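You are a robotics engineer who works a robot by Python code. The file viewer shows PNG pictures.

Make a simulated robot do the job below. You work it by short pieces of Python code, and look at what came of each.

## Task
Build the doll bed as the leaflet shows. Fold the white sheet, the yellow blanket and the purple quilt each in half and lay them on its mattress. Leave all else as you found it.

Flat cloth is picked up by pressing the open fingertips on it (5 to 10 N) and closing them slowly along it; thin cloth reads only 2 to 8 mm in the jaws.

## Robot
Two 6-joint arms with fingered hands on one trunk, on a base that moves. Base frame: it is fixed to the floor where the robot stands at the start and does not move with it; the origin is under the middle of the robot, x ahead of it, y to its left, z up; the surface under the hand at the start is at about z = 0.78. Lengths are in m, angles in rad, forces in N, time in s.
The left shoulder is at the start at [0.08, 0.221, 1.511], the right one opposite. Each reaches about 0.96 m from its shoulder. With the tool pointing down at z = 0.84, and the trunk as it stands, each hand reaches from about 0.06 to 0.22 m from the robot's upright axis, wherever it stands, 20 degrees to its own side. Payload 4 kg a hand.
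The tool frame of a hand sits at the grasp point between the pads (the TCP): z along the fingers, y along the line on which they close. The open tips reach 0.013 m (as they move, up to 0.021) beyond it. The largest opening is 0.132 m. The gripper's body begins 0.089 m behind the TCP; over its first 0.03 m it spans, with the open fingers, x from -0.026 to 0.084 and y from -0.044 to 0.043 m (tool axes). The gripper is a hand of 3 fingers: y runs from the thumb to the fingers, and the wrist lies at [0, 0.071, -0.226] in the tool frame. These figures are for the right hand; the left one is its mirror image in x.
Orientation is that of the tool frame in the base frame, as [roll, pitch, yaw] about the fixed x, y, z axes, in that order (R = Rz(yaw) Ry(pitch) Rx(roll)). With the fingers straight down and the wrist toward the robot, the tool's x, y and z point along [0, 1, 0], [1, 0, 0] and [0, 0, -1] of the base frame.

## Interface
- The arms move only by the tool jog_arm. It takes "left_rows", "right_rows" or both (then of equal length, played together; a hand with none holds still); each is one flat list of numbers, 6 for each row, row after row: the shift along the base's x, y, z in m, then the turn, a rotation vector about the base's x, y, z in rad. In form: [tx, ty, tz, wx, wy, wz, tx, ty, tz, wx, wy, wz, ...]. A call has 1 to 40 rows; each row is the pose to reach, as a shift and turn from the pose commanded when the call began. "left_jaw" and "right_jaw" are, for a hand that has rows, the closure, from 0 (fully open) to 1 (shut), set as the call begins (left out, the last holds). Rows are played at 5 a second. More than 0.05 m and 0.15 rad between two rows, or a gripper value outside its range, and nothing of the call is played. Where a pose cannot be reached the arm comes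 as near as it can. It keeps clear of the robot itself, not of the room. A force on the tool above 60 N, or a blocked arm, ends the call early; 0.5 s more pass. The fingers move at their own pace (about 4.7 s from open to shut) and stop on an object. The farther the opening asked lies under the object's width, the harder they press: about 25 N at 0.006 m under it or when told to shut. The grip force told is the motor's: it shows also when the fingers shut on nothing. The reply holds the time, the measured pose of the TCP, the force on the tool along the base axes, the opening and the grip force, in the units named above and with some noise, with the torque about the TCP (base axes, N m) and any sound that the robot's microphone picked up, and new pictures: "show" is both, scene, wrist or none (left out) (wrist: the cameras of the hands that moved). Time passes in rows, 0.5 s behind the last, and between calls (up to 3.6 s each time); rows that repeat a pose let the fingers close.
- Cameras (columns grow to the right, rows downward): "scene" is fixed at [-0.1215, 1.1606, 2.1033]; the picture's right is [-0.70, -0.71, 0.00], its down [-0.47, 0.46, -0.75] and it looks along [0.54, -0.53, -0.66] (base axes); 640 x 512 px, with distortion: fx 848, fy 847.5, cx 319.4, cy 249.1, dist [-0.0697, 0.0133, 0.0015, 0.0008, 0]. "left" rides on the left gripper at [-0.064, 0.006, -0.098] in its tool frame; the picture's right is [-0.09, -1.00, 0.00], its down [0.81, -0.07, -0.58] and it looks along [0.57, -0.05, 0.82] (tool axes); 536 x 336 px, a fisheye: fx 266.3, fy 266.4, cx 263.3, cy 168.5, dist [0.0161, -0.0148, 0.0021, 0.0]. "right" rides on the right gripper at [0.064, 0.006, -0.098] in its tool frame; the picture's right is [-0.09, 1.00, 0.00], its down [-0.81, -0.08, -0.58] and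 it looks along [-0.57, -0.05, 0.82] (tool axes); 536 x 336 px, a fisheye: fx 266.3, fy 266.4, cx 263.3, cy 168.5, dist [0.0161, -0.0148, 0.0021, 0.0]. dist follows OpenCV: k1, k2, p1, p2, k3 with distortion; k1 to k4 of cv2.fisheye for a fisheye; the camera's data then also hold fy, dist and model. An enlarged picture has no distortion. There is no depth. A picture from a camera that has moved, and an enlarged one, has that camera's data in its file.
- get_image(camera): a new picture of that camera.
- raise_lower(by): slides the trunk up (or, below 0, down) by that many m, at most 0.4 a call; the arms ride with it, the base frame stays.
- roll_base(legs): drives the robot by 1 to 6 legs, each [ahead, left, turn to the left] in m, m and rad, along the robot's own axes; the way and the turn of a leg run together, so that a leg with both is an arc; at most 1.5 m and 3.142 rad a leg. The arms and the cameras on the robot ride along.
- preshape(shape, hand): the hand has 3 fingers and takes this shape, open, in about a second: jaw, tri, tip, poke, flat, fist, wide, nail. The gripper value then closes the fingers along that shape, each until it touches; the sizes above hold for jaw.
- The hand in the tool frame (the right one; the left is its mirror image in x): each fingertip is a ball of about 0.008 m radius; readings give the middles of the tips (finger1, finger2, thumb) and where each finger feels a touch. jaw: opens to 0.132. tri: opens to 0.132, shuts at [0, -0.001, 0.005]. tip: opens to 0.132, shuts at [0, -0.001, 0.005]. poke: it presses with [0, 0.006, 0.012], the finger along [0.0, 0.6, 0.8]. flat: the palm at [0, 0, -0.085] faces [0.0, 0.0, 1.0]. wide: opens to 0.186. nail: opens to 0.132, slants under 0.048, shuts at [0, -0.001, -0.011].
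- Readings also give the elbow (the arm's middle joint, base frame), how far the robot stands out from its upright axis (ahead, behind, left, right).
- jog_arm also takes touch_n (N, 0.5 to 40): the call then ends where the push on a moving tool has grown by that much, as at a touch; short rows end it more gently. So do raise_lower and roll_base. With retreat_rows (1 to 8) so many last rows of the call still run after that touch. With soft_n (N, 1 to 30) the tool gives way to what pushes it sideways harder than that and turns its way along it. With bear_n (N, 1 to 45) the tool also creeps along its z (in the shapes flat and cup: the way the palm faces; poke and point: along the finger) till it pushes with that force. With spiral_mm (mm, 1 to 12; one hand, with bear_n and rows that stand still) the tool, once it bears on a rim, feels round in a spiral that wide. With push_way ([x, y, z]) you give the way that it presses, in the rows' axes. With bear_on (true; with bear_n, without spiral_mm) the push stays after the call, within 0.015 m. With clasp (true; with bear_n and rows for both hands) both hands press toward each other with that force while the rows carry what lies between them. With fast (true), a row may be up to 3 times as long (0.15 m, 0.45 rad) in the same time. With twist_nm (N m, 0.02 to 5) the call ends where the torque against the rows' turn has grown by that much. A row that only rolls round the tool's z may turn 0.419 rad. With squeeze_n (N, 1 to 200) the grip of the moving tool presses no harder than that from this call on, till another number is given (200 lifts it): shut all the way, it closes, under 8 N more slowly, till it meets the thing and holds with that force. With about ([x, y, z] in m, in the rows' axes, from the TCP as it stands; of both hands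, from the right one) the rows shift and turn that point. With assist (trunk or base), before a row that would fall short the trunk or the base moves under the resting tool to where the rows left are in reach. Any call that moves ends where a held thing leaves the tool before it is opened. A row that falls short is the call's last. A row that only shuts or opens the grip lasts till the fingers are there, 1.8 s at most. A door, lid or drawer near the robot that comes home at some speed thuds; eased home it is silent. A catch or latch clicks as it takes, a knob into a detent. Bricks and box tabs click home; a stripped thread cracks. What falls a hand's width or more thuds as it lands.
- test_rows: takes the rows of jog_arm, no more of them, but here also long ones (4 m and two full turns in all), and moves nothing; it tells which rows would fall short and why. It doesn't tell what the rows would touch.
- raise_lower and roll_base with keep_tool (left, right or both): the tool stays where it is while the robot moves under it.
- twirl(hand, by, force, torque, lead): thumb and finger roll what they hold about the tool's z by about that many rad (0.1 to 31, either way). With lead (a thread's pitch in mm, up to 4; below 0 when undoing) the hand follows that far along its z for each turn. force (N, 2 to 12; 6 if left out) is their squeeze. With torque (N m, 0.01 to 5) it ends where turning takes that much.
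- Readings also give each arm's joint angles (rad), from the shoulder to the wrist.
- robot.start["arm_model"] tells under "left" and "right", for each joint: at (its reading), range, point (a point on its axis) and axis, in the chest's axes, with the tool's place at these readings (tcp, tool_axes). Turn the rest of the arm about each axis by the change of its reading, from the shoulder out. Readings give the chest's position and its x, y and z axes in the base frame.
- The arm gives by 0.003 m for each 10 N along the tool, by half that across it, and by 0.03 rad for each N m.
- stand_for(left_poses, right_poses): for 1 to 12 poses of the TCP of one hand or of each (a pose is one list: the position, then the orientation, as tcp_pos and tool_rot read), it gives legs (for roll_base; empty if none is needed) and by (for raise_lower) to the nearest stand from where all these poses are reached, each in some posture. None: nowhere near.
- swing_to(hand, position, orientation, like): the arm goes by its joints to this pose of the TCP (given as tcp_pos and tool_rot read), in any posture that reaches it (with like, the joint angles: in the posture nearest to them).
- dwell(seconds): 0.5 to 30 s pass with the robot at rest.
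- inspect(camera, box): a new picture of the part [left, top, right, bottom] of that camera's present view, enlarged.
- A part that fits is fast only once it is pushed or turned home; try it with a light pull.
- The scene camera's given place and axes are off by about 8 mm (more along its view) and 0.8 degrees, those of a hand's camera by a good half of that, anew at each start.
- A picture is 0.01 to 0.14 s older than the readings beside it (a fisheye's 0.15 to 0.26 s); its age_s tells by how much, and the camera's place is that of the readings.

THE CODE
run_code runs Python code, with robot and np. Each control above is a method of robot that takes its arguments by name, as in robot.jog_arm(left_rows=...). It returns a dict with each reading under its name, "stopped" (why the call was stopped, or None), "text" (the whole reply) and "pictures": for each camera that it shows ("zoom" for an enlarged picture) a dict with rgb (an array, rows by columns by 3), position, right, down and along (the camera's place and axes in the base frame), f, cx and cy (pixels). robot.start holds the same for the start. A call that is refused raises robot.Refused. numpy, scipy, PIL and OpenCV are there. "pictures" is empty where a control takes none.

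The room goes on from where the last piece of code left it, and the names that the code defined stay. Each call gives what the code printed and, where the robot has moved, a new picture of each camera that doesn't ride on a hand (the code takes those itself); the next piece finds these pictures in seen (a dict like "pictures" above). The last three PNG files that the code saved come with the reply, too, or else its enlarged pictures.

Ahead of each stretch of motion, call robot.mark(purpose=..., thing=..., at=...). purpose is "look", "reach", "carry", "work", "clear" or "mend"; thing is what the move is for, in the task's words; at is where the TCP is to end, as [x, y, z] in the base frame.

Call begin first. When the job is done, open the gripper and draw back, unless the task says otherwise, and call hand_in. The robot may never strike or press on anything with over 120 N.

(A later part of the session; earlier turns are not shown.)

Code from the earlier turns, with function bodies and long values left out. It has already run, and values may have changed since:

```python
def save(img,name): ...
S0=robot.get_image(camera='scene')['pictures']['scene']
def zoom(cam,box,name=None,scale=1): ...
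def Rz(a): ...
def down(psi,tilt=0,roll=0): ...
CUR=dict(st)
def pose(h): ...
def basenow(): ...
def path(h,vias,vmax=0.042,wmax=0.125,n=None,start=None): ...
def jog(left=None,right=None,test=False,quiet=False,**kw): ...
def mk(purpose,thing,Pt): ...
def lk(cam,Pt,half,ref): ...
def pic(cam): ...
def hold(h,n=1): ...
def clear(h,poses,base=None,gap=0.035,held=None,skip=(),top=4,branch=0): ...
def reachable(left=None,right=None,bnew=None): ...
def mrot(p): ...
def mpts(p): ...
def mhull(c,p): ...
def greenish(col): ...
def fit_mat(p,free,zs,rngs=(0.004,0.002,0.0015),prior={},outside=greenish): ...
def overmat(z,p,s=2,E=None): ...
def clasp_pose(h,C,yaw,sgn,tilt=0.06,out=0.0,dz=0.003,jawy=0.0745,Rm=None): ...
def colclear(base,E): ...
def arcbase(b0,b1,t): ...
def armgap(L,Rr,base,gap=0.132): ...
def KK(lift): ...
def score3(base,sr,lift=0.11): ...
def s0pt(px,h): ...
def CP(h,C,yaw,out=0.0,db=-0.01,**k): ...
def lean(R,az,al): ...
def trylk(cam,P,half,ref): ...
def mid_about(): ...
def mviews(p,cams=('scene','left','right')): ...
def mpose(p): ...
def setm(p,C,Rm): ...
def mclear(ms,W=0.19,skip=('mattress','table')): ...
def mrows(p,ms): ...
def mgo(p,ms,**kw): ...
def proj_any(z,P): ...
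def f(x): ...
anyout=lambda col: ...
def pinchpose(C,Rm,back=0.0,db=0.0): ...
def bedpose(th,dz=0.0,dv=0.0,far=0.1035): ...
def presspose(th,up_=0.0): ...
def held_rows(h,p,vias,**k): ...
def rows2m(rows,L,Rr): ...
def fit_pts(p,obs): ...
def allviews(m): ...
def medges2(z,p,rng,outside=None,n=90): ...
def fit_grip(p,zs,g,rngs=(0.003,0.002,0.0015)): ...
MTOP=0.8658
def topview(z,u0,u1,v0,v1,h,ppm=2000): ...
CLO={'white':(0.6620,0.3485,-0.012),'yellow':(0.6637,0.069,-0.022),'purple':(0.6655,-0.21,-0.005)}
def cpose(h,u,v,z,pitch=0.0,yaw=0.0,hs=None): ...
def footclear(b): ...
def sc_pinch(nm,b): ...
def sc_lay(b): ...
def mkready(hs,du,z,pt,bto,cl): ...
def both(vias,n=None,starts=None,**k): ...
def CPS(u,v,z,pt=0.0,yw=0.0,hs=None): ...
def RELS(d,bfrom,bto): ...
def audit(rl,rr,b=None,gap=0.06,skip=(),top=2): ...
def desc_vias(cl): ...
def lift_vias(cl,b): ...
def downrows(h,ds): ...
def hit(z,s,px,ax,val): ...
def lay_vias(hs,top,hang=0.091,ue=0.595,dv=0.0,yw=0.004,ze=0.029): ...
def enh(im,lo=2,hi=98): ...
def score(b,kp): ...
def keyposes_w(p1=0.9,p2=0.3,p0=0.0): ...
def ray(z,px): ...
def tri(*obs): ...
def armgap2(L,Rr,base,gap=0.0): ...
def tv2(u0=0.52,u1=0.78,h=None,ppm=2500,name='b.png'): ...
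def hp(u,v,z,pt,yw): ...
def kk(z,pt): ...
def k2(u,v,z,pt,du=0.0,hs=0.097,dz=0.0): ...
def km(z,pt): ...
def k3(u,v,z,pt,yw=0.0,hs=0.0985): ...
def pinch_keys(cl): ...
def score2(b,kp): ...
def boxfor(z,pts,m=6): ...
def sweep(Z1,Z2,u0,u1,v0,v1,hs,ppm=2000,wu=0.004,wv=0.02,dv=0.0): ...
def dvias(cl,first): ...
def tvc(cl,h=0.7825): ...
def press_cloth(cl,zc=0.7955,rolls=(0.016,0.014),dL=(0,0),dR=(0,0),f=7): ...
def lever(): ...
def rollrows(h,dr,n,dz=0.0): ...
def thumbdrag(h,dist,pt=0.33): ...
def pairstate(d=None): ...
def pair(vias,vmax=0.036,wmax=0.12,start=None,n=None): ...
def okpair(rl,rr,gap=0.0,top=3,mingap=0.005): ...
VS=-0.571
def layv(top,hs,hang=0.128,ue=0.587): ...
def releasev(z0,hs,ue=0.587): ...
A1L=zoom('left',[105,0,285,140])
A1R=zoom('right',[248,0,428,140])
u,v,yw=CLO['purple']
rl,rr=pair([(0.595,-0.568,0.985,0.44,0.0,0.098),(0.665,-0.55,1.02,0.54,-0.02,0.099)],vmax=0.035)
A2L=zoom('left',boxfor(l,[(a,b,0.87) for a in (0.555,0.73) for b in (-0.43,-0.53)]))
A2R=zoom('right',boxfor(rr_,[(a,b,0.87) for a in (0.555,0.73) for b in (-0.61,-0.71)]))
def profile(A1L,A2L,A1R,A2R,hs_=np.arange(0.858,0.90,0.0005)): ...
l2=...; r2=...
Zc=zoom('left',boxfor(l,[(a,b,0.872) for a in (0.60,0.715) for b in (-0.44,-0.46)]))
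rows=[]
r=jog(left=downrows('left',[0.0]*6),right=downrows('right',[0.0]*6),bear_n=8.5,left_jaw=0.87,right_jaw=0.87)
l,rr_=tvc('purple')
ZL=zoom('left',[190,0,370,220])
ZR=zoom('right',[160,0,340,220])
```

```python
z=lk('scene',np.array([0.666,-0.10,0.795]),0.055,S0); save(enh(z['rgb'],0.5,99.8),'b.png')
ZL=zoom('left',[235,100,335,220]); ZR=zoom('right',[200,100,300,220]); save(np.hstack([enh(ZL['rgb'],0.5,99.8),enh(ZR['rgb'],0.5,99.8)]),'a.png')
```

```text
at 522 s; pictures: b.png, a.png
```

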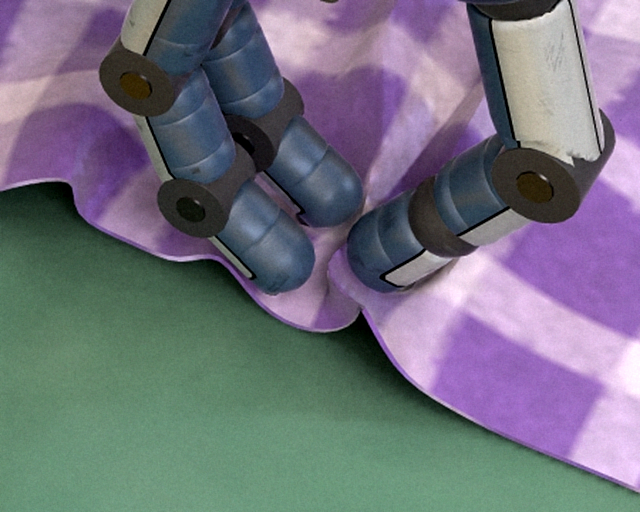

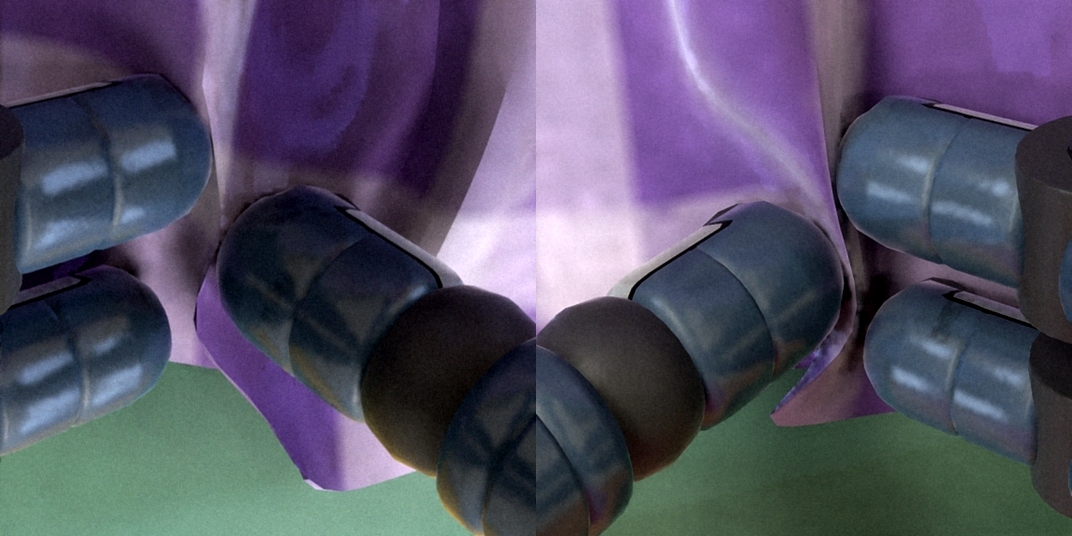

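```python
r=jog(left=downrows('left',[0.0]*3),right=downrows('right',[0.0]*3),bear_n=8,left_jaw=1.0,right_jaw=1.0)
for h in ('left','right'): print(CUR[h+'_fingertips'],r.get(h+'_touch'))
assert not r['stopped'] and min(CUR['left_finger_force'],CUR['right_finger_force'])>15
X=pairstate(); HP=X[5]-0.001; print(np.round(X,4))
mk('carry','purple quilt',np.array([0.587,VS,0.897]))
rl,rr=pair([(X[0],X[1],0.805,0.03,X[4],HP),(X[0]+0.003,X[1],0.835,0.14,X[4],HP)],vmax=0.014)
assert okpair(rl,rr)
r=jog(left=rl,right=rr)
l=pic('left'); rr_=pic('right'); save(np.hstack([l['rgb'],rr_['rgb']]),'c.png')
z=lk('scene',np.array([0.665,-0.17,0.81]),0.16,S0); save(z['rgb'],'a.png')
```

```text
left_mean force: [0.93, 0.56, 6.03] | right_mean force: [0.3, 1.77, 8.3] | left joints allow a turn about the tool's z of: [3.665, -2.094] | right joints allow a turn about the tool's z of: [2.618, -3.142]
left t=523.2 P [ 0.667  -0.1133  0.7924] psi 0.0000 roll/tilt [ 0.0016 -0.    ] F [0.9 0.5 7.1] M [-0.16  0.05  0.05] gap 0.0105 grip 25.1
right t=523.2 P [ 0.6664 -0.3097  0.7925] psi -0.0070 roll/tilt [-0.0004  0.004 ] F [1.4 1.7 8.2] M [-0.18  0.02  0.02] gap 0.0088 grip 25.4
[[-0.0119, 0.0082, 0.0019], [0.0123, 0.0091, 0.0018], [-0.0003, -0.0065, 0.0011]] None
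[[0.0116, 0.0094, 0.0029], [-0.0121, 0.0101, 0.003], [-0.0001, -0.0067, 0.0012]] None
[ 0.6667 -0.2115  0.788  -0.0126 -0.0026  0.0982]
  left n=6 m=0.28 col=0.170  clear: [('table', 'cam', 0.096, 0), ('table', 'palm', 0.097, 0), ('postFL', 'cam', 0.181, 0)]
  right n=6 m=0.20 col=0.202  clear: [('postFL', 'wrist', 0.024, 0), ('postFL', 'palm', 0.026, 0), ('head', 'palm', 0.032, 0)]
(0.014, 'cam', 'cam')
left joints allow a turn about the tool's z of: [3.84, -1.92] | right joints allow a turn about the tool's z of: [2.618, -3.142]
left t=525.1 P [ 0.6691 -0.1142  0.8371] psi -0.0033 roll/tilt [-0.1516  0.002 ] F [ 0.6 -0.3  0.3] M [-0.09  0.08  0.01] gap 0.0046 grip 25.0
right t=525.1 P [ 0.6677 -0.3095  0.8377] psi -0.0012 roll/tilt [-0.1486 -0.005 ] F [0.2 1.  0. ] M [-0.02  0.04  0.  ] gap 0.008 grip 24.3
at 525 s; pictures: scene, c.png, a.png
```

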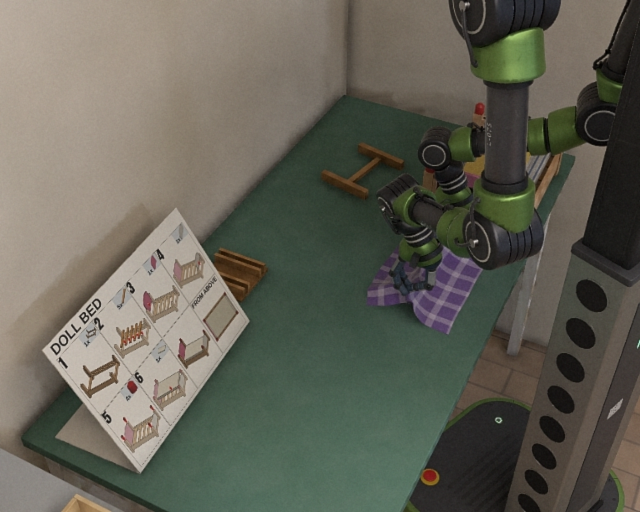

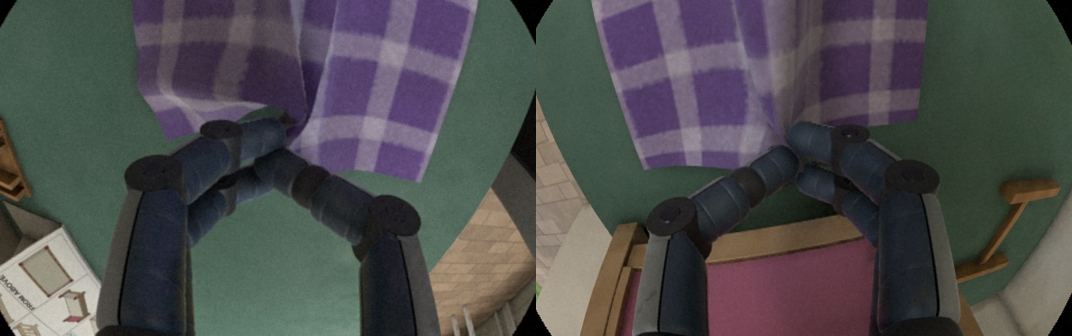

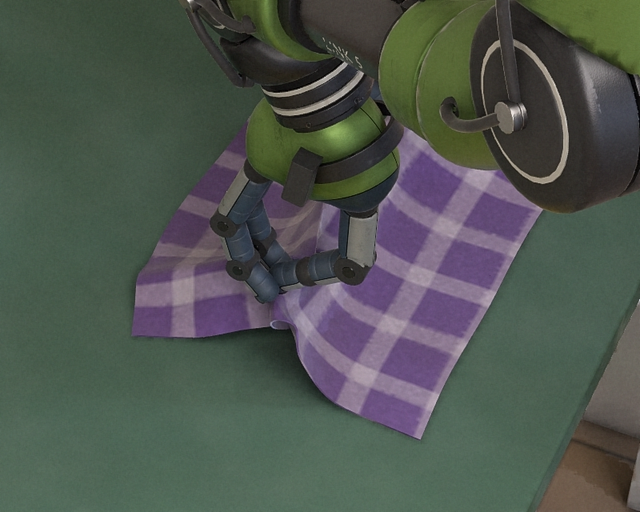

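```python
print(CUR['left_fingertips'],CUR['right_fingertips'])
z=lk('scene',np.array([0.67,-0.105,0.825]),0.05,S0); save(enh(z['rgb'],0.5,99.8),'b.png'); ZS=z
ZL=zoom('left',[215,60,355,200]); ZR=zoom('right',[180,60,320,200]); save(np.hstack([enh(ZL['rgb'],0.5,99.8),enh(ZR['rgb'],0.5,99.8)]),'a.png')
```

```text
[[-0.0122, 0.0043, 0.0014], [0.012, 0.005, 0.0025], [0.0, -0.0001, -0.0021]] [[0.0129, 0.0082, 0.0032], [-0.0118, 0.0088, 0.0035], [-0.0002, -0.0052, 0.0012]]
at 525 s; pictures: b.png, a.png
```

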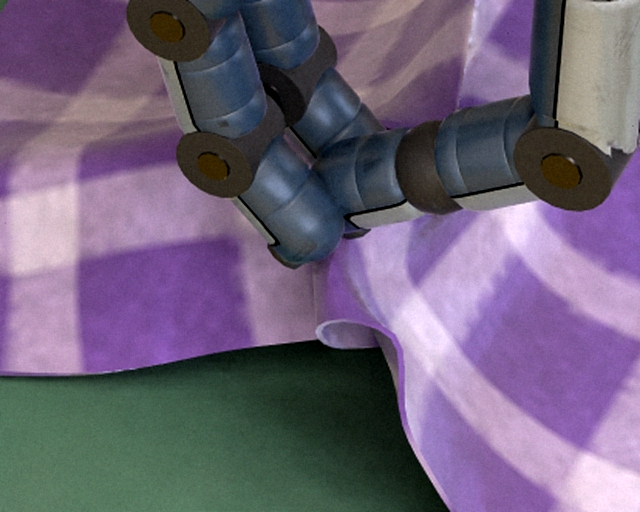

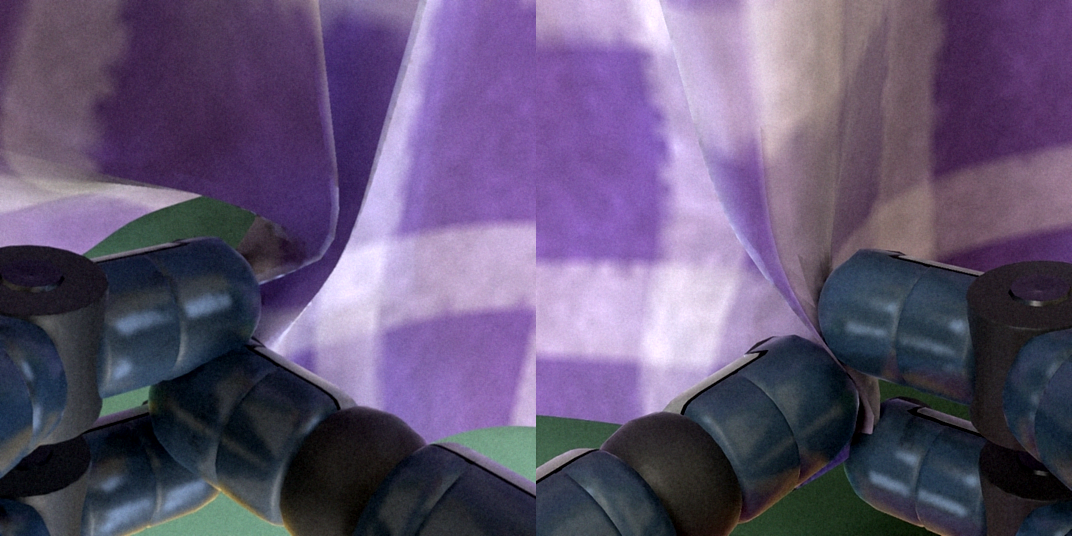

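```python
mk('mend','purple quilt',np.array([0.668,-0.31,0.80]))
k0=CPS(0.668,-0.2118,0.815,0.1,-0.003,0.0975); k1=CPS(0.668,-0.2118,0.797,0.08,-0.003,0.0975)
rr=path('right',[k0['right'],k1['right']],n=4)
assert reachable(None,rr); clear('right',rr,gap=0.03)
r=jog(right=rr,quiet=True)
up_=CPS(0.662,-0.2118,0.836,0.25,-0.003,0.0975)
rr=hold('right',3)+path('right',[CPS(0.668,-0.2118,0.815,0.13,-0.003,0.0975)['right'],up_['right']],n=4)
rl=path('left',[up_['left']],n=7)
assert okpair(rl,rr,gap=0.036)
r=jog(left=rl,right=rr,left_jaw=0.72,right_jaw=0.72)
l,rr_=tvc('purple')
z=lk('scene',np.array([0.665,-0.17,0.80]),0.16,S0); save(z['rgb'],'a.png')
```

```text
clear: [('postFL', 'wrist', 0.033, 3), ('head', 'palm', 0.033, 3), ('postFL', 'palm', 0.034, 3), ('postFL', 'fore', 0.042, 3)]
right joints allow a turn about the tool's z of: [2.618, -3.142]
  left n=7 m=0.32 col=0.171  clear: [('table', 'palm', 0.137, 0), ('head', 'cam', 0.181, 0), ('postFL', 'cam', 0.185, 0)]
  right n=7 m=0.26 col=0.192  clear: [('postFL', 'wrist', 0.033, 0), ('head', 'palm', 0.033, 0), ('postFL', 'palm', 0.034, 0)]
(0.015, 'cam', 'cam')
left joints allow a turn about the tool's z of: [4.014, -1.745] | right joints allow a turn about the tool's z of: [2.443, -3.316]
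left t=528.4 P [ 0.6608 -0.1134  0.8402] psi -0.0038 roll/tilt [-0.2596  0.0031] F [0.1 0.6 0.8] M [-0.07  0.03 -0.03] gap 0.0364 grip 0.1
right t=528.4 P [ 0.6599 -0.3092  0.8405] psi -0.0038 roll/tilt [-0.2616  0.0031] F [-0.1 -0.2  0.6] M [0. 0. 0.] gap 0.0388 grip 0.1
at 528 s; pictures: scene, b.png, c.png, a.png
```

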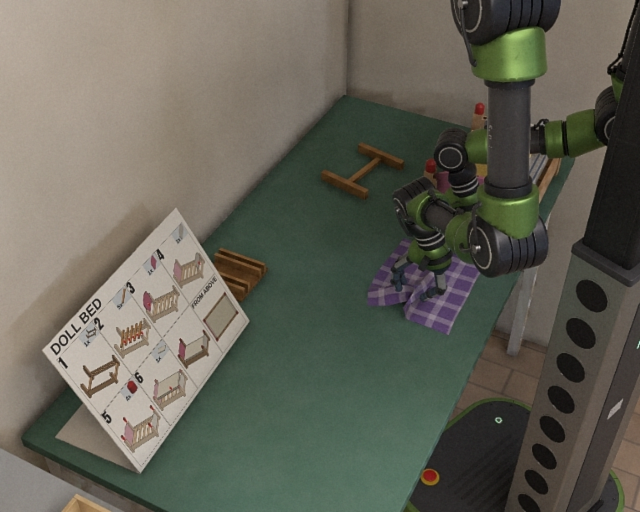

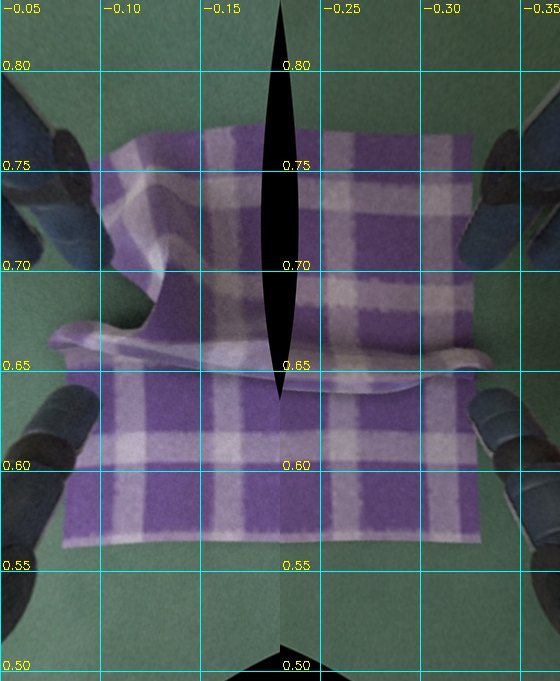

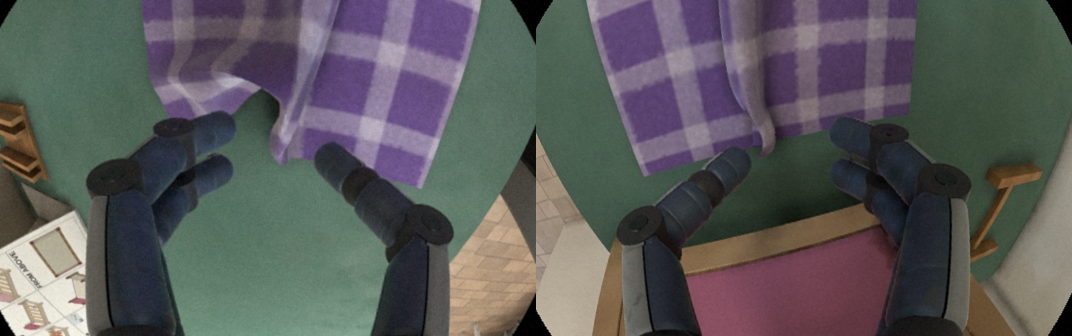

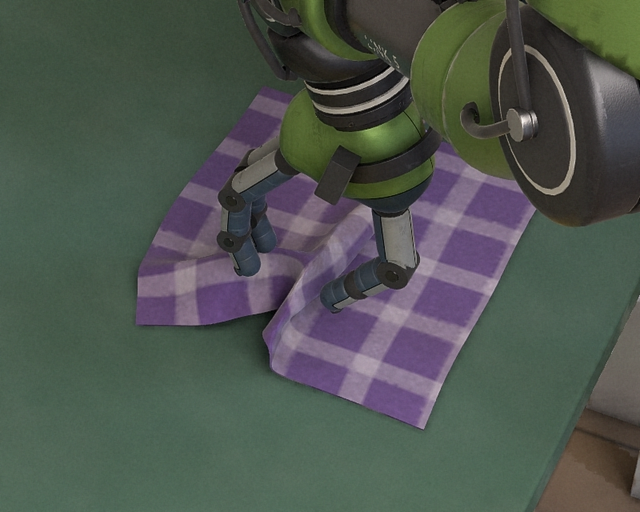

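```python
def tpose(h,u,v,zc,pt=0.33):
    R=Rz(0)@down(0,0,-pt); t=np.array([0,-0.0265,0.004]); return np.array([u,v,zc])-R@t,R
vL,vR=-0.108,-0.304
rl=path('left',[tpose('left',0.626,vL,0.808),tpose('left',0.624,vL,0.796)],n=4); rr=path('right',[tpose('right',0.626,vR,0.808),tpose('right',0.624,vR,0.796)],n=4)
S_=[(0,0.7935),(0.002,0.792),(0.008,0.7915),(0.02,0.7915),(0.035,0.7915),(0.05,0.7915),(0.065,0.7915),(0.08,0.7915),(0.092,0.7915),(0.098,0.7915)]
l2=[tpose('left',0.624-d,vL,z) for d,z in S_]; r2=[tpose('right',0.624-d,vR,z) for d,z in S_]
assert okpair(rl+l2,rr+r2,gap=0.037)
print(score2(basenow(),[CPS(0.612,-0.207,0.79,-0.015,0,0.099),CPS(0.612,-0.207,0.83,0.08,0,0.099),CPS(0.63,-0.207,0.93,0.45,0,0.099)]))
mk('mend','purple quilt',0.5*(l2[-1][0]+r2[-1][0]))
r=jog(left=rl,right=rr); assert not r['stopped']
r=jog(left=l2,right=r2,bear_n=4,push_way=[0,0,-1])
CLO['purple']=(0.62,-0.207,0.0)
l,rr_=tvc('purple')
z=lk('scene',np.array([0.63,-0.19,0.80]),0.18,S0); save(z['rgb'],'a.png')
```

```text
left n=14 m=0.45 col=0.183  clear: [('table', 'palm', 0.099, 6), ('table', 'cam', 0.101, 6), ('postNL', 'cam', 0.181, 12)]
  right n=14 m=0.31 col=0.191  clear: [('postNL', 'palm', 0.032, 11), ('head', 'palm', 0.035, 0), ('postNL', 'wrist', 0.043, 13)]
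(0.016, 'cam', 'cam')
(np.float64(0.16010521631042263), np.float64(0.173657452106022), 0.018)
left joints allow a turn about the tool's z of: [4.189, -1.571] | right joints allow a turn about the tool's z of: [2.618, -3.491]
left t=529.9 P [ 0.6476 -0.1084  0.8087] psi -0.0003 roll/tilt [-0.3296 -0.0052] F [0.7 0.6 1.9] M [-0.11  0.16 -0.01] gap 0.0364 grip 0.1
right t=529.9 P [ 0.6477 -0.3039  0.8082] psi -0.0020 roll/tilt [-0.3266 -0.    ] F [-0.4 -0.2  1.3] M [ 0.   -0.03  0.03] gap 0.0388 grip 0.1
left joints allow a turn about the tool's z of: [2.967, -0.873] | right joints allow a turn about the tool's z of: [2.269, -3.665]
left t=532.6 P [ 0.5501 -0.1081  0.8022] psi -0.0034 roll/tilt [-0.3336  0.0073] F [3.2 0.9 5.6] M [-0.1   0.04  0.01] gap 0.036 grip 0.1
right t=532.6 P [ 0.5514 -0.3037  0.803 ] psi -0.0019 roll/tilt [-0.3406 -0.0032] F [ 3.8 -1.1  6.4] M [0.08 0.06 0.04] gap 0.036 grip 0.1
at 533 s; pictures: scene, b.png, c.png, a.png
```

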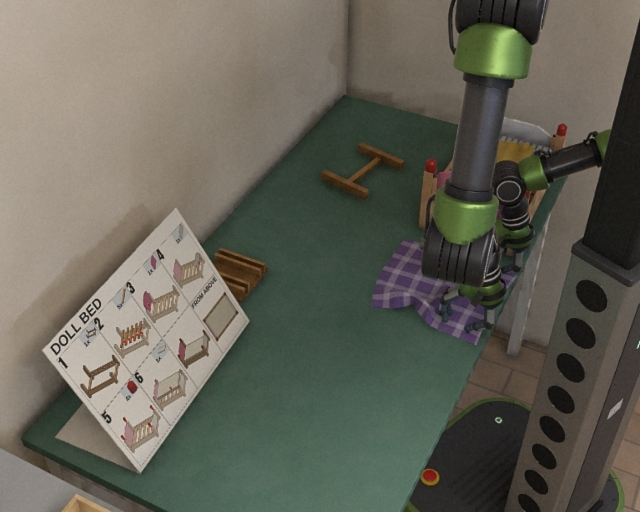

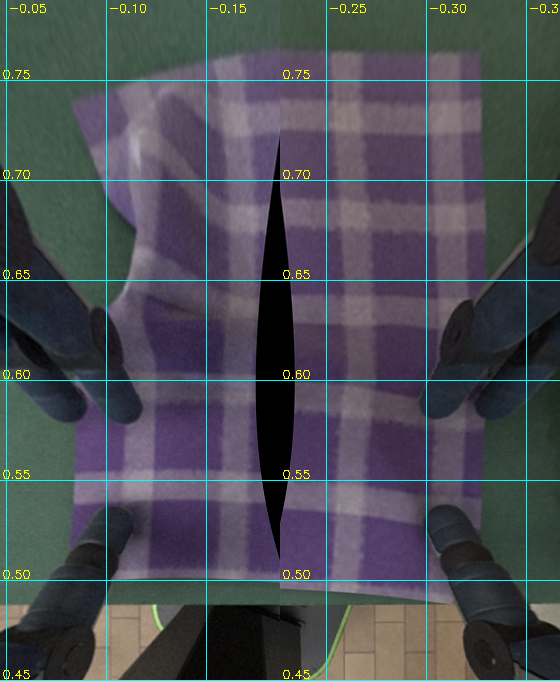

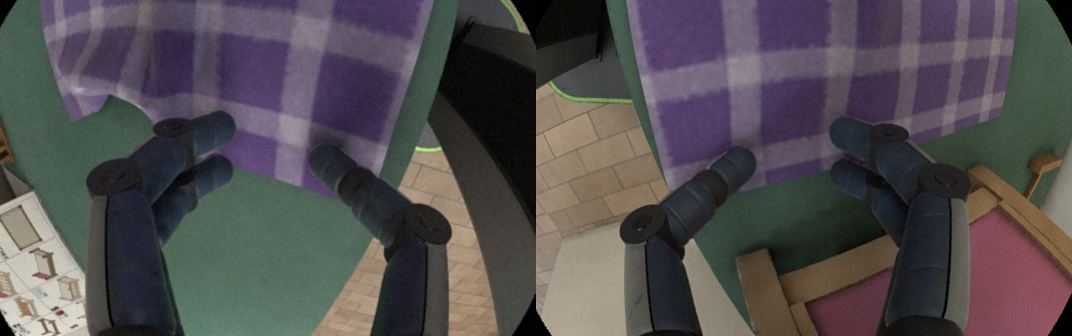

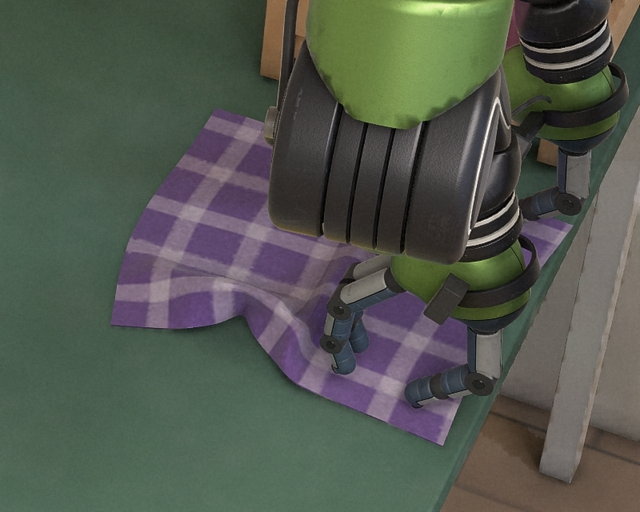

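```python
PL,RL=pose('left'); PR,RR_=pose('right')
lv=[(PL+[0.003,0,0.018],RL),hp(0.63,-0.105,0.835,0.22,0.0),hp(0.712,-0.101,0.822,0.05,0.0),hp(0.721,-0.101,0.795,0.0,0.0)]
rv=[(PR+[0.003,0,0.016],RR_),hp(0.60,-0.304,0.815,0.12,0.0),hp(0.629,-0.304,0.803,-0.01,0.0)]
rl=path('left',lv,vmax=0.03); rr=path('right',rv,n=len(rl))
assert okpair(rl,rr,gap=0.036)
mk('mend','purple quilt',np.array([0.765,-0.092,0.795]))
r=jog(left=rl,right=rr,left_jaw=0.97); assert not r['stopped']
S_=[(0,0.7925),(0.04,0.7905),(0.2,0.790),(0.45,0.790),(0.7,0.790),(0.9,0.790),(1.0,0.790)]
l2=[hp(0.721+0.045*s,-0.101+0.010*s,z,0.0,0.0) for s,z in S_]
assert reachable(l2,None); clear('left',l2,gap=0.0)
ZL=zoom('left',[150,40,390,230]); save(enh(ZL['rgb'],0.5,99.8),'a.png')
l,rr_=tvc('purple')
```

```text
left n=10 m=0.20 col=0.166  clear: [('table', 'cam', 0.101, 9), ('table', 'palm', 0.104, 0), ('postNL', 'cam', 0.18, 0)]
  right n=10 m=0.19 col=0.191  clear: [('postNL', 'palm', 0.032, 2), ('head', 'palm', 0.039, 9), ('postFL', 'wrist', 0.041, 9)]
(0.015, 'cam', 'cam')
left joints allow a turn about the tool's z of: [3.491, -2.269] | right joints allow a turn about the tool's z of: [2.618, -3.142]
left t=535.3 P [ 0.7207 -0.101   0.7987] psi 0.0021 roll/tilt [-0.0086 -0.003 ] F [0.5 0.2 1.4] M [-0.01  0.03  0.01] gap 0.0046 grip 0.0
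right t=535.3 P [ 0.6273 -0.3045  0.8056] psi 0.0030 roll/tilt [0.0036 0.005 ] F [-0.3  0.7  0.5] M [-0.14 -0.06  0.02] gap 0.0371 grip 0.0
  clear: [('table', 'cam', 0.096, 2), ('table', 'palm', 0.096, 2), ('postFL', 'cam', 0.186, 0), ('head', 'cam', 0.194, 0)]
at 535 s; pictures: scene, a.png, b.png, c.png
```

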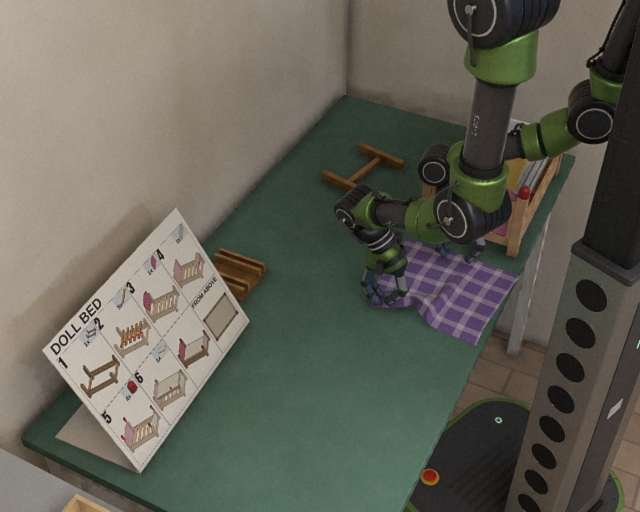

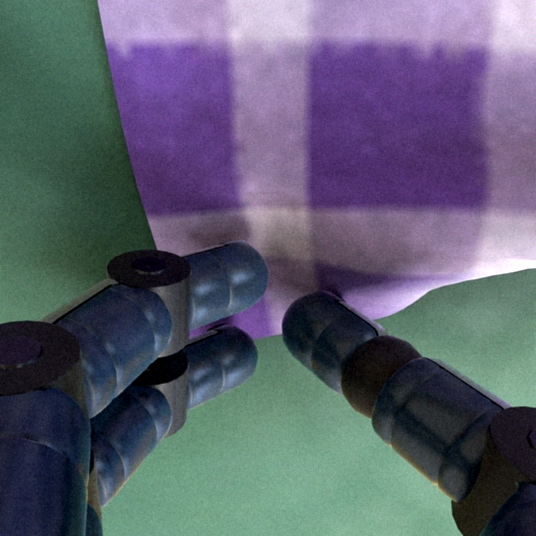

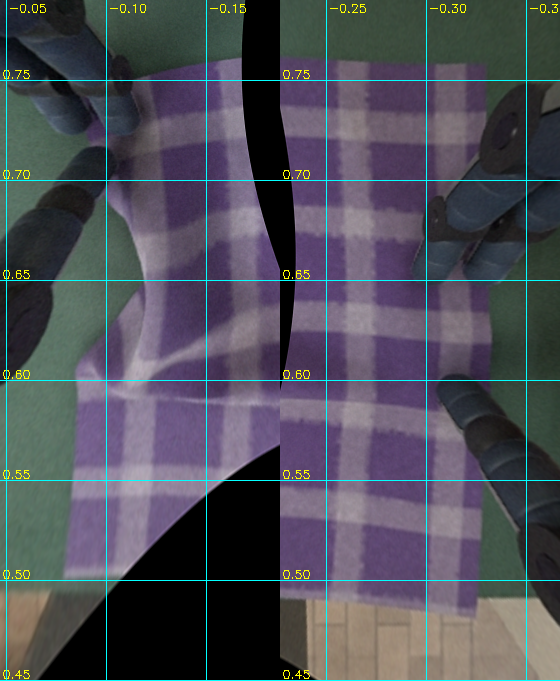

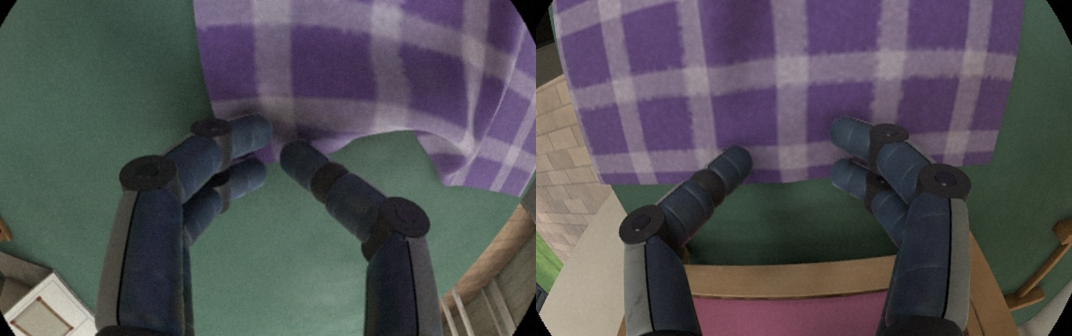

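```python
r=jog(left=l2,bear_n=4,push_way=[0,0,-1])
l,rr_=tvc('purple')
z=lk('scene',np.array([0.64,-0.17,0.80]),0.18,S0); save(z['rgb'],'a.png')
```

```text
left joints allow a turn about the tool's z of: [3.316, -2.443]
left t=537.4 P [ 0.7659 -0.0908  0.7953] psi 0.0000 roll/tilt [-0.0126  0.002 ] F [-0.2 -0.4  1. ] M [ 0.03 -0.02 -0.01] gap 0.0032 grip 0.0
at 538 s; pictures: scene, b.png, c.png, a.png
```

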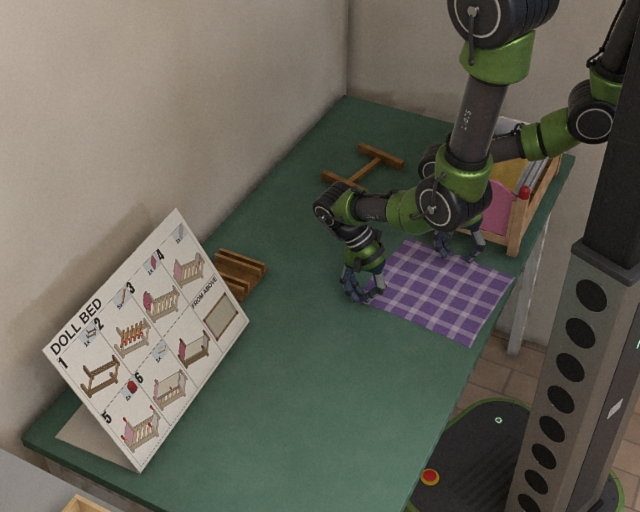

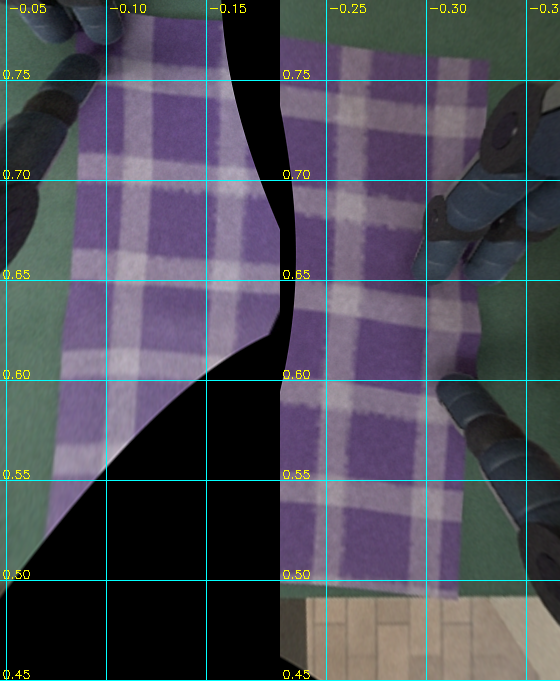

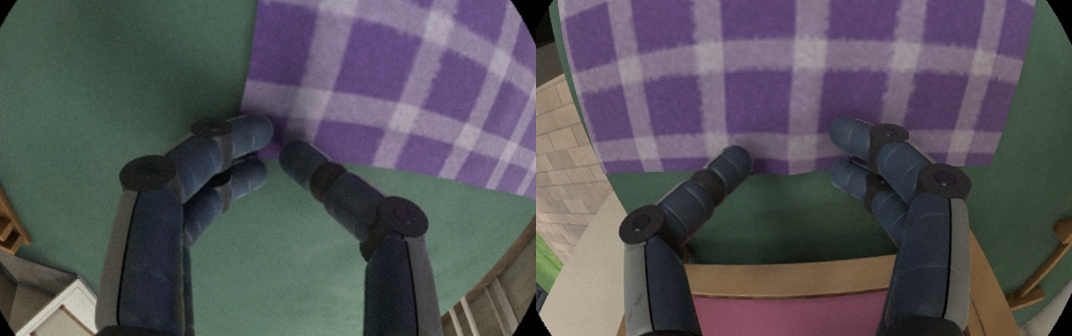

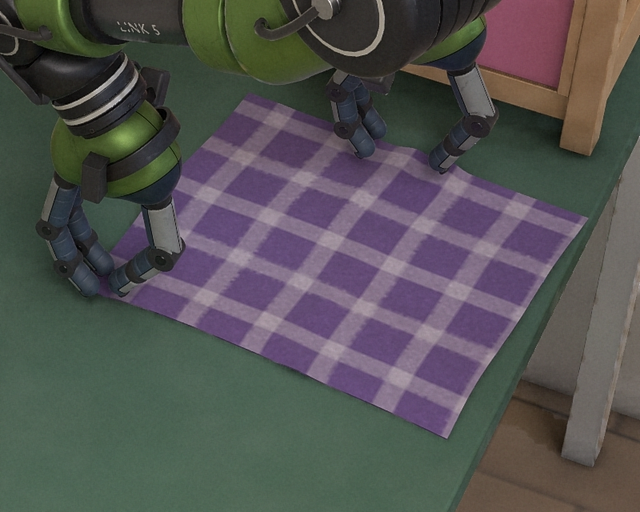

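```python
CLO['purple']=(0.637,-0.203,-0.105)
u,v,yw=CLO['purple']; k=CPS(u,v,0.799,-0.012,yw,0.0985)
PL,RL=pose('left')
rl=path('left',[(PL+[-0.004,0,0.016],RL),hp(0.70,-0.10,0.815,0.02,-0.06),k['left']],vmax=0.028); rr=path('right',[k['right']],n=len(rl))
assert okpair(rl,rr,gap=0.04)
mk('mend','purple quilt',np.array([u,v,0.795]))
r=jog(left=rl,right=rr,left_jaw=0.70,right_jaw=0.70)
l,rr_=tvc('purple')
```

```text
left n=7 m=0.18 col=0.173  clear: [('table', 'cam', 0.103, 0), ('postFL', 'cam', 0.189, 3), ('head', 'cam', 0.19, 6)]
  right n=7 m=0.19 col=0.208  clear: [('postFL', 'wrist', 0.036, 6), ('head', 'palm', 0.037, 0), ('head', 'wrist', 0.042, 6)]
(0.017, 'cam', 'cam')
left joints allow a turn about the tool's z of: [3.491, -2.094] | right joints allow a turn about the tool's z of: [2.443, -3.316]
left t=539.5 P [ 0.6476 -0.1049  0.8037] psi -0.1030 roll/tilt [-0.0036 -0.002 ] F [0.  1.1 1.1] M [-0.15 -0.04  0.05] gap 0.0395 grip 0.2
right t=539.5 P [ 0.6269 -0.3011  0.8036] psi -0.1050 roll/tilt [ 0.0036 -0.003 ] F [0.1 0.5 0. ] M [-0.07  0.02  0.02] gap 0.0395 grip 0.1
at 540 s; pictures: scene, b.png, c.png
```

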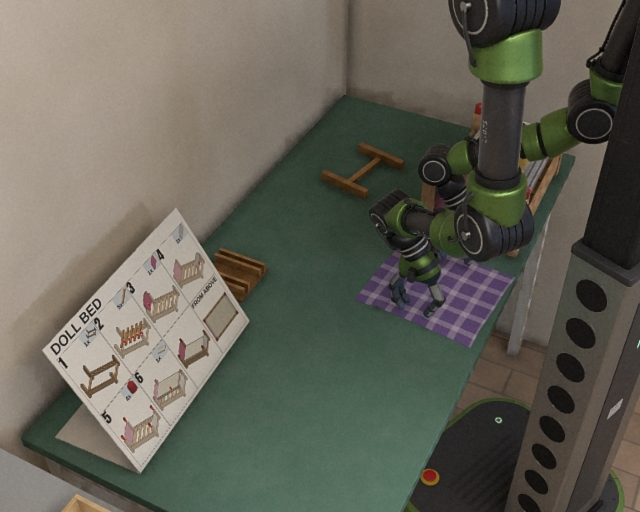

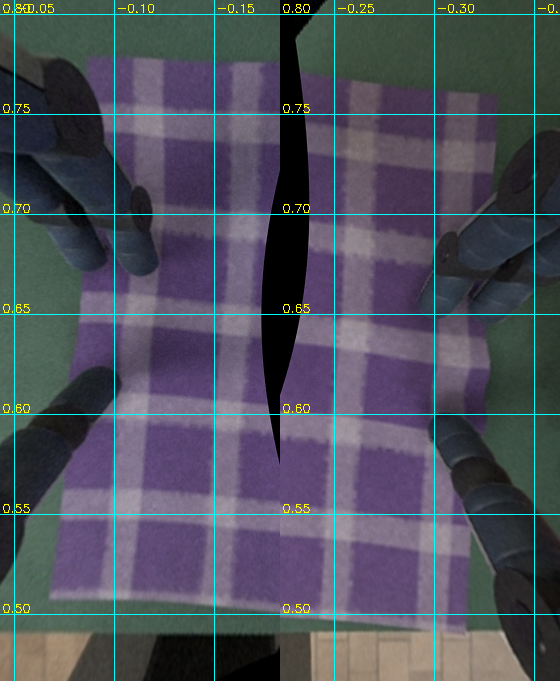

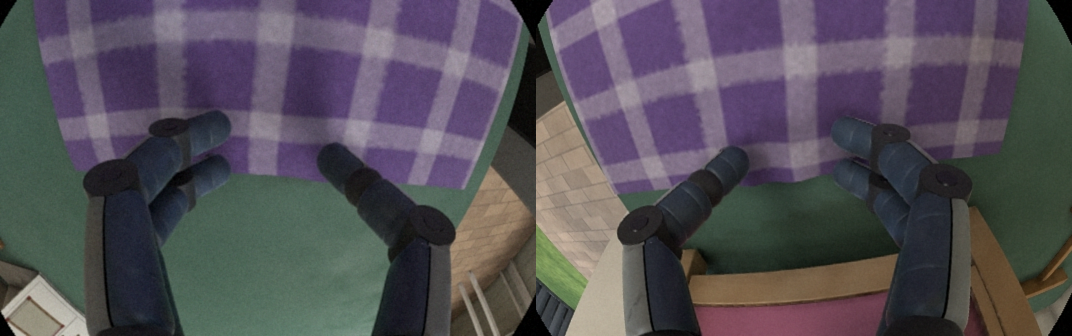

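```python
M0={h:np.array(CUR[h+'_ft_torque']) for h in ('left','right')}; F0={h:np.array(CUR[h+'_wrist_force']) for h in ('left','right')}
rows=[]
for h,ro,du,zt in (('left',0.001,-0.003,0.7925),('right',-0.002,-0.0003,0.794)):
    P,R=pose(h); R=Rz(-0.1)@down(0,0,ro); dz=P[2]-zt
    rows.append([(P+[du*min(1,2*s),0,-dz*s],R) for s in (0.4,0.75,0.93,1.0,1.0,1.0)])
assert reachable(*rows)
mk('work','purple quilt',np.array([0.6355,-0.203,0.795]))
r=jog(left=rows[0],right=rows[1],bear_n=8.5); lever()
for h in ('left','right'): print(CUR[h+'_fingertips'],r.get(h+'_touch'))
```

```text
left_mean force: [0.4, 2.05, 13.24] | right_mean force: [-0.37, -2.2, 13.92] | right_touch: [-, -, [0.0008, -0.0316, 0.0135]] | left joints allow a turn about the tool's z of: [3.491, -2.094] | right joints allow a turn about the tool's z of: [2.443, -3.316]
left t=541.0 P [ 0.6444 -0.105   0.7948] psi -0.1030 roll/tilt [-0.0036 -0.002 ] F [0.8 1.6 9.4] M [-0.06 -0.11  0.06] gap 0.0409 grip 0.0
right t=541.0 P [ 0.6272 -0.3007  0.7943] psi -0.1000 roll/tilt [-0.0056 -0.002 ] F [-0.6 -1.4  9.7] M [-0.19 -0.03 -0.01] gap 0.0399 grip 0.1
left dF [0.8 0.5 8.3] lever 0.008
right dF [-0.7 -1.9  9.7] lever 0.006
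[[-0.0125, 0.0285, 0.0057], [0.0115, 0.0277, 0.0052], [0.0005, -0.0287, 0.0043]] None
[[0.0127, 0.0267, 0.0044], [-0.0123, 0.0264, 0.0051], [0.0002, -0.0286, 0.0043]] [None, None, [0.0008, -0.0316, 0.0135]]
at 541 s; pictures: scene
```

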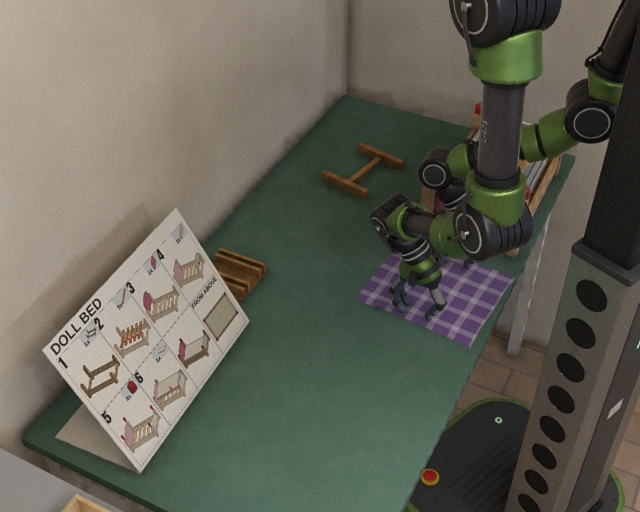

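```python
r=jog(left=downrows('left',[0.0]*6),right=downrows('right',[0.0]*6),bear_n=9,left_jaw=0.87,right_jaw=0.87)
for h in ('left','right'): print(CUR[h+'_fingertips'],r.get(h+'_touch'))
lever()
l,rr_=tvc('purple')
ZL=zoom('left',[190,0,370,220]); ZR=zoom('right',[160,0,340,220]); 
z=lk('scene',np.array([0.645,-0.10,0.795]),0.055,S0); 
save(np.hstack([enh(ZL['rgb'],0.5,99.8),enh(ZR['rgb'],0.5,99.8)]),'a.png'); save(enh(z['rgb'],0.5,99.8),'c.png')
```

```text
left_mean force: [0.47, 3.43, 10.08] | right_mean force: [-0.56, 0.59, 10.16] | left joints allow a turn about the tool's z of: [3.491, -2.094] | right joints allow a turn about the tool's z of: [2.443, -3.316]
left t=543.9 P [ 0.6447 -0.1045  0.7931] psi -0.1030 roll/tilt [-0.0016 -0.002 ] F [1.5 3.3 9.2] M [-0.14  0.09  0.03] gap 0.0077 grip 1.3
right t=543.9 P [ 0.6275 -0.3001  0.7928] psi -0.0980 roll/tilt [-0.0056  0.002 ] F [-0.9 -0.1 10.9] M [ 0.   -0.03 -0.01] gap 0.0109 grip 0.3
[[-0.0121, 0.0084, 0.004], [0.0129, 0.0076, 0.0027], [-0.0001, -0.0064, 0.0008]] None
[[0.0119, 0.0092, 0.0034], [-0.0122, 0.0088, 0.0028], [-0.0001, -0.0097, 0.0024]] None
left dF [1.4 2.2 8.1] lever -0.015
right dF [-0.9 -0.6 10.9] lever 0.005
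at 544 s; pictures: scene, b.png, a.png, c.png
```

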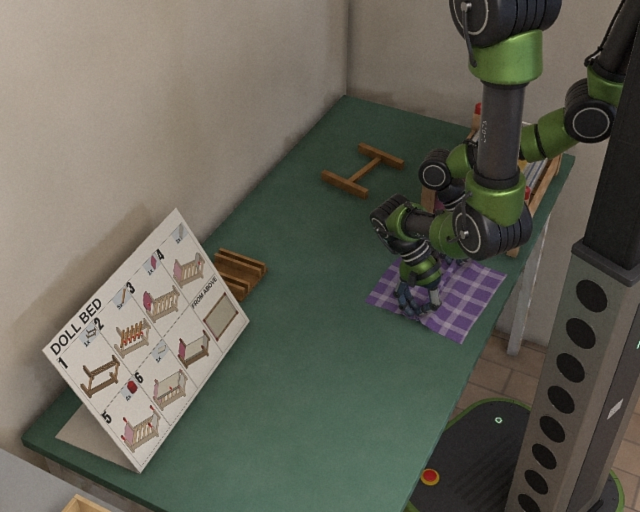

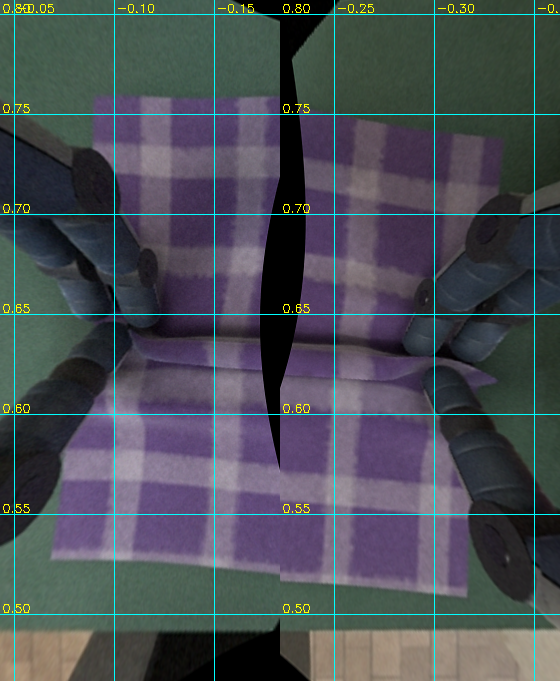

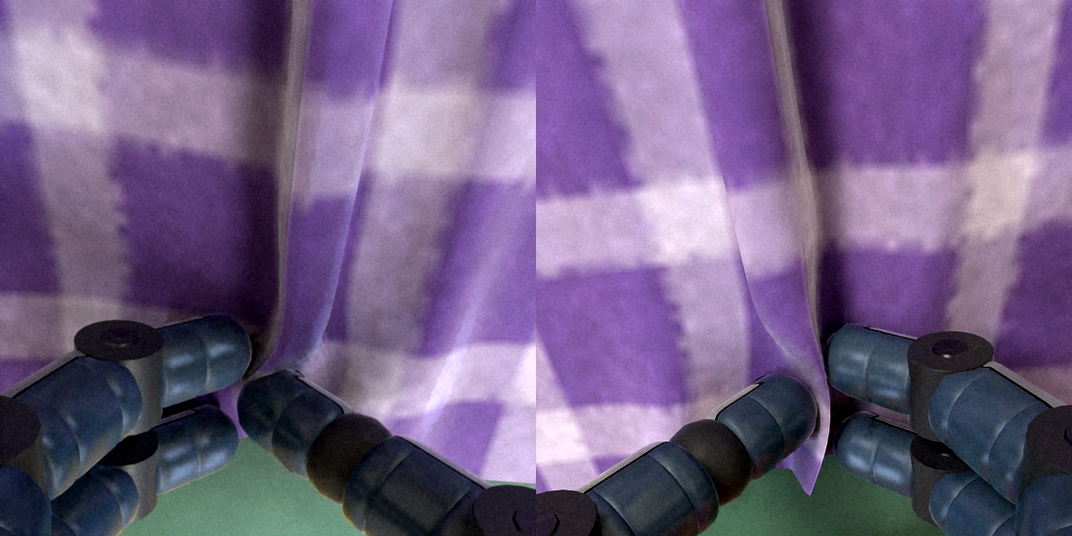

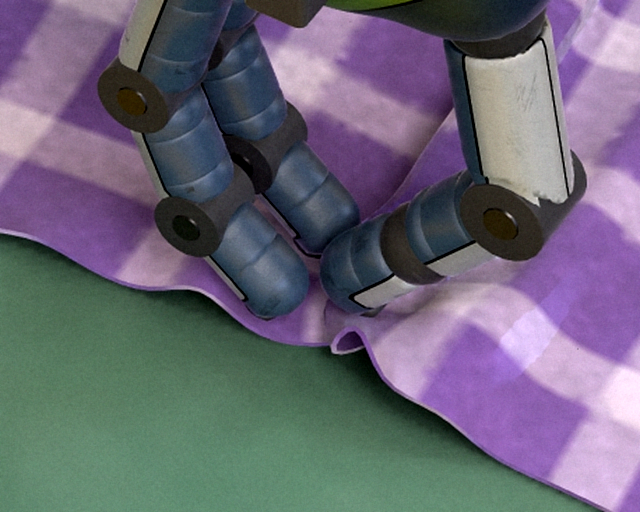

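```python
mk('mend','purple quilt',np.array([0.637,-0.108,0.795]))
PL,RL=pose('left')
rl=[(PL+[0,0,0.006],RL),(PL+[-0.002,-0.001,0.014],RL),(PL+[-0.005,-0.003,0.019],RL),(PL+[-0.007,-0.004,0.02],RL),(PL+[-0.007,-0.004,0.02],RL)]
rr=hold('right',5)
assert reachable(rl,rr); print(armgap2(rl[-1],rr[-1],basenow()))
r=jog(left=rl,right=rr,left_jaw=0.82,right_jaw=1.0)
for h in ('left','right'): print(CUR[h+'_fingertips'],r.get(h+'_touch'))
l,rr_=tvc('purple')
ZL=zoom('left',[190,0,370,220]); ZR=zoom('right',[160,0,340,220]); 
z=lk('scene',np.array([0.64,-0.105,0.795]),0.055,S0); ZS=z
save(np.hstack([enh(ZL['rgb'],0.5,99.8),enh(ZR['rgb'],0.5,99.8)]),'a.png'); save(enh(z['rgb'],0.5,99.8),'c.png')
```

```text
(0.016, 'cam', 'cam')
left joints allow a turn about the tool's z of: [3.665, -2.094] | right joints allow a turn about the tool's z of: [2.443, -3.316]
left t=545.1 P [ 0.6374 -0.1083  0.8104] psi -0.1030 roll/tilt [ 0.0004 -0.002 ] F [-0.   0.5  1.1] M [-0.06 -0.03  0.01] gap 0.0245 grip 0.0
right t=545.1 P [ 0.6283 -0.3002  0.7924] psi -0.0980 roll/tilt [-0.0066  0.002 ] F [1.2 1.7 5.4] M [-0.05 -0.02  0.01] gap 0.0091 grip 24.8
[[-0.0117, 0.0198, 0.0049], [0.0128, 0.0202, 0.0053], [0.0008, -0.0206, 0.0031]] None
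[[0.0121, 0.0081, 0.0037], [-0.0125, 0.0061, 0.0022], [0.0004, -0.0071, 0.0005]] None
at 545 s; pictures: scene, b.png, a.png, c.png
```

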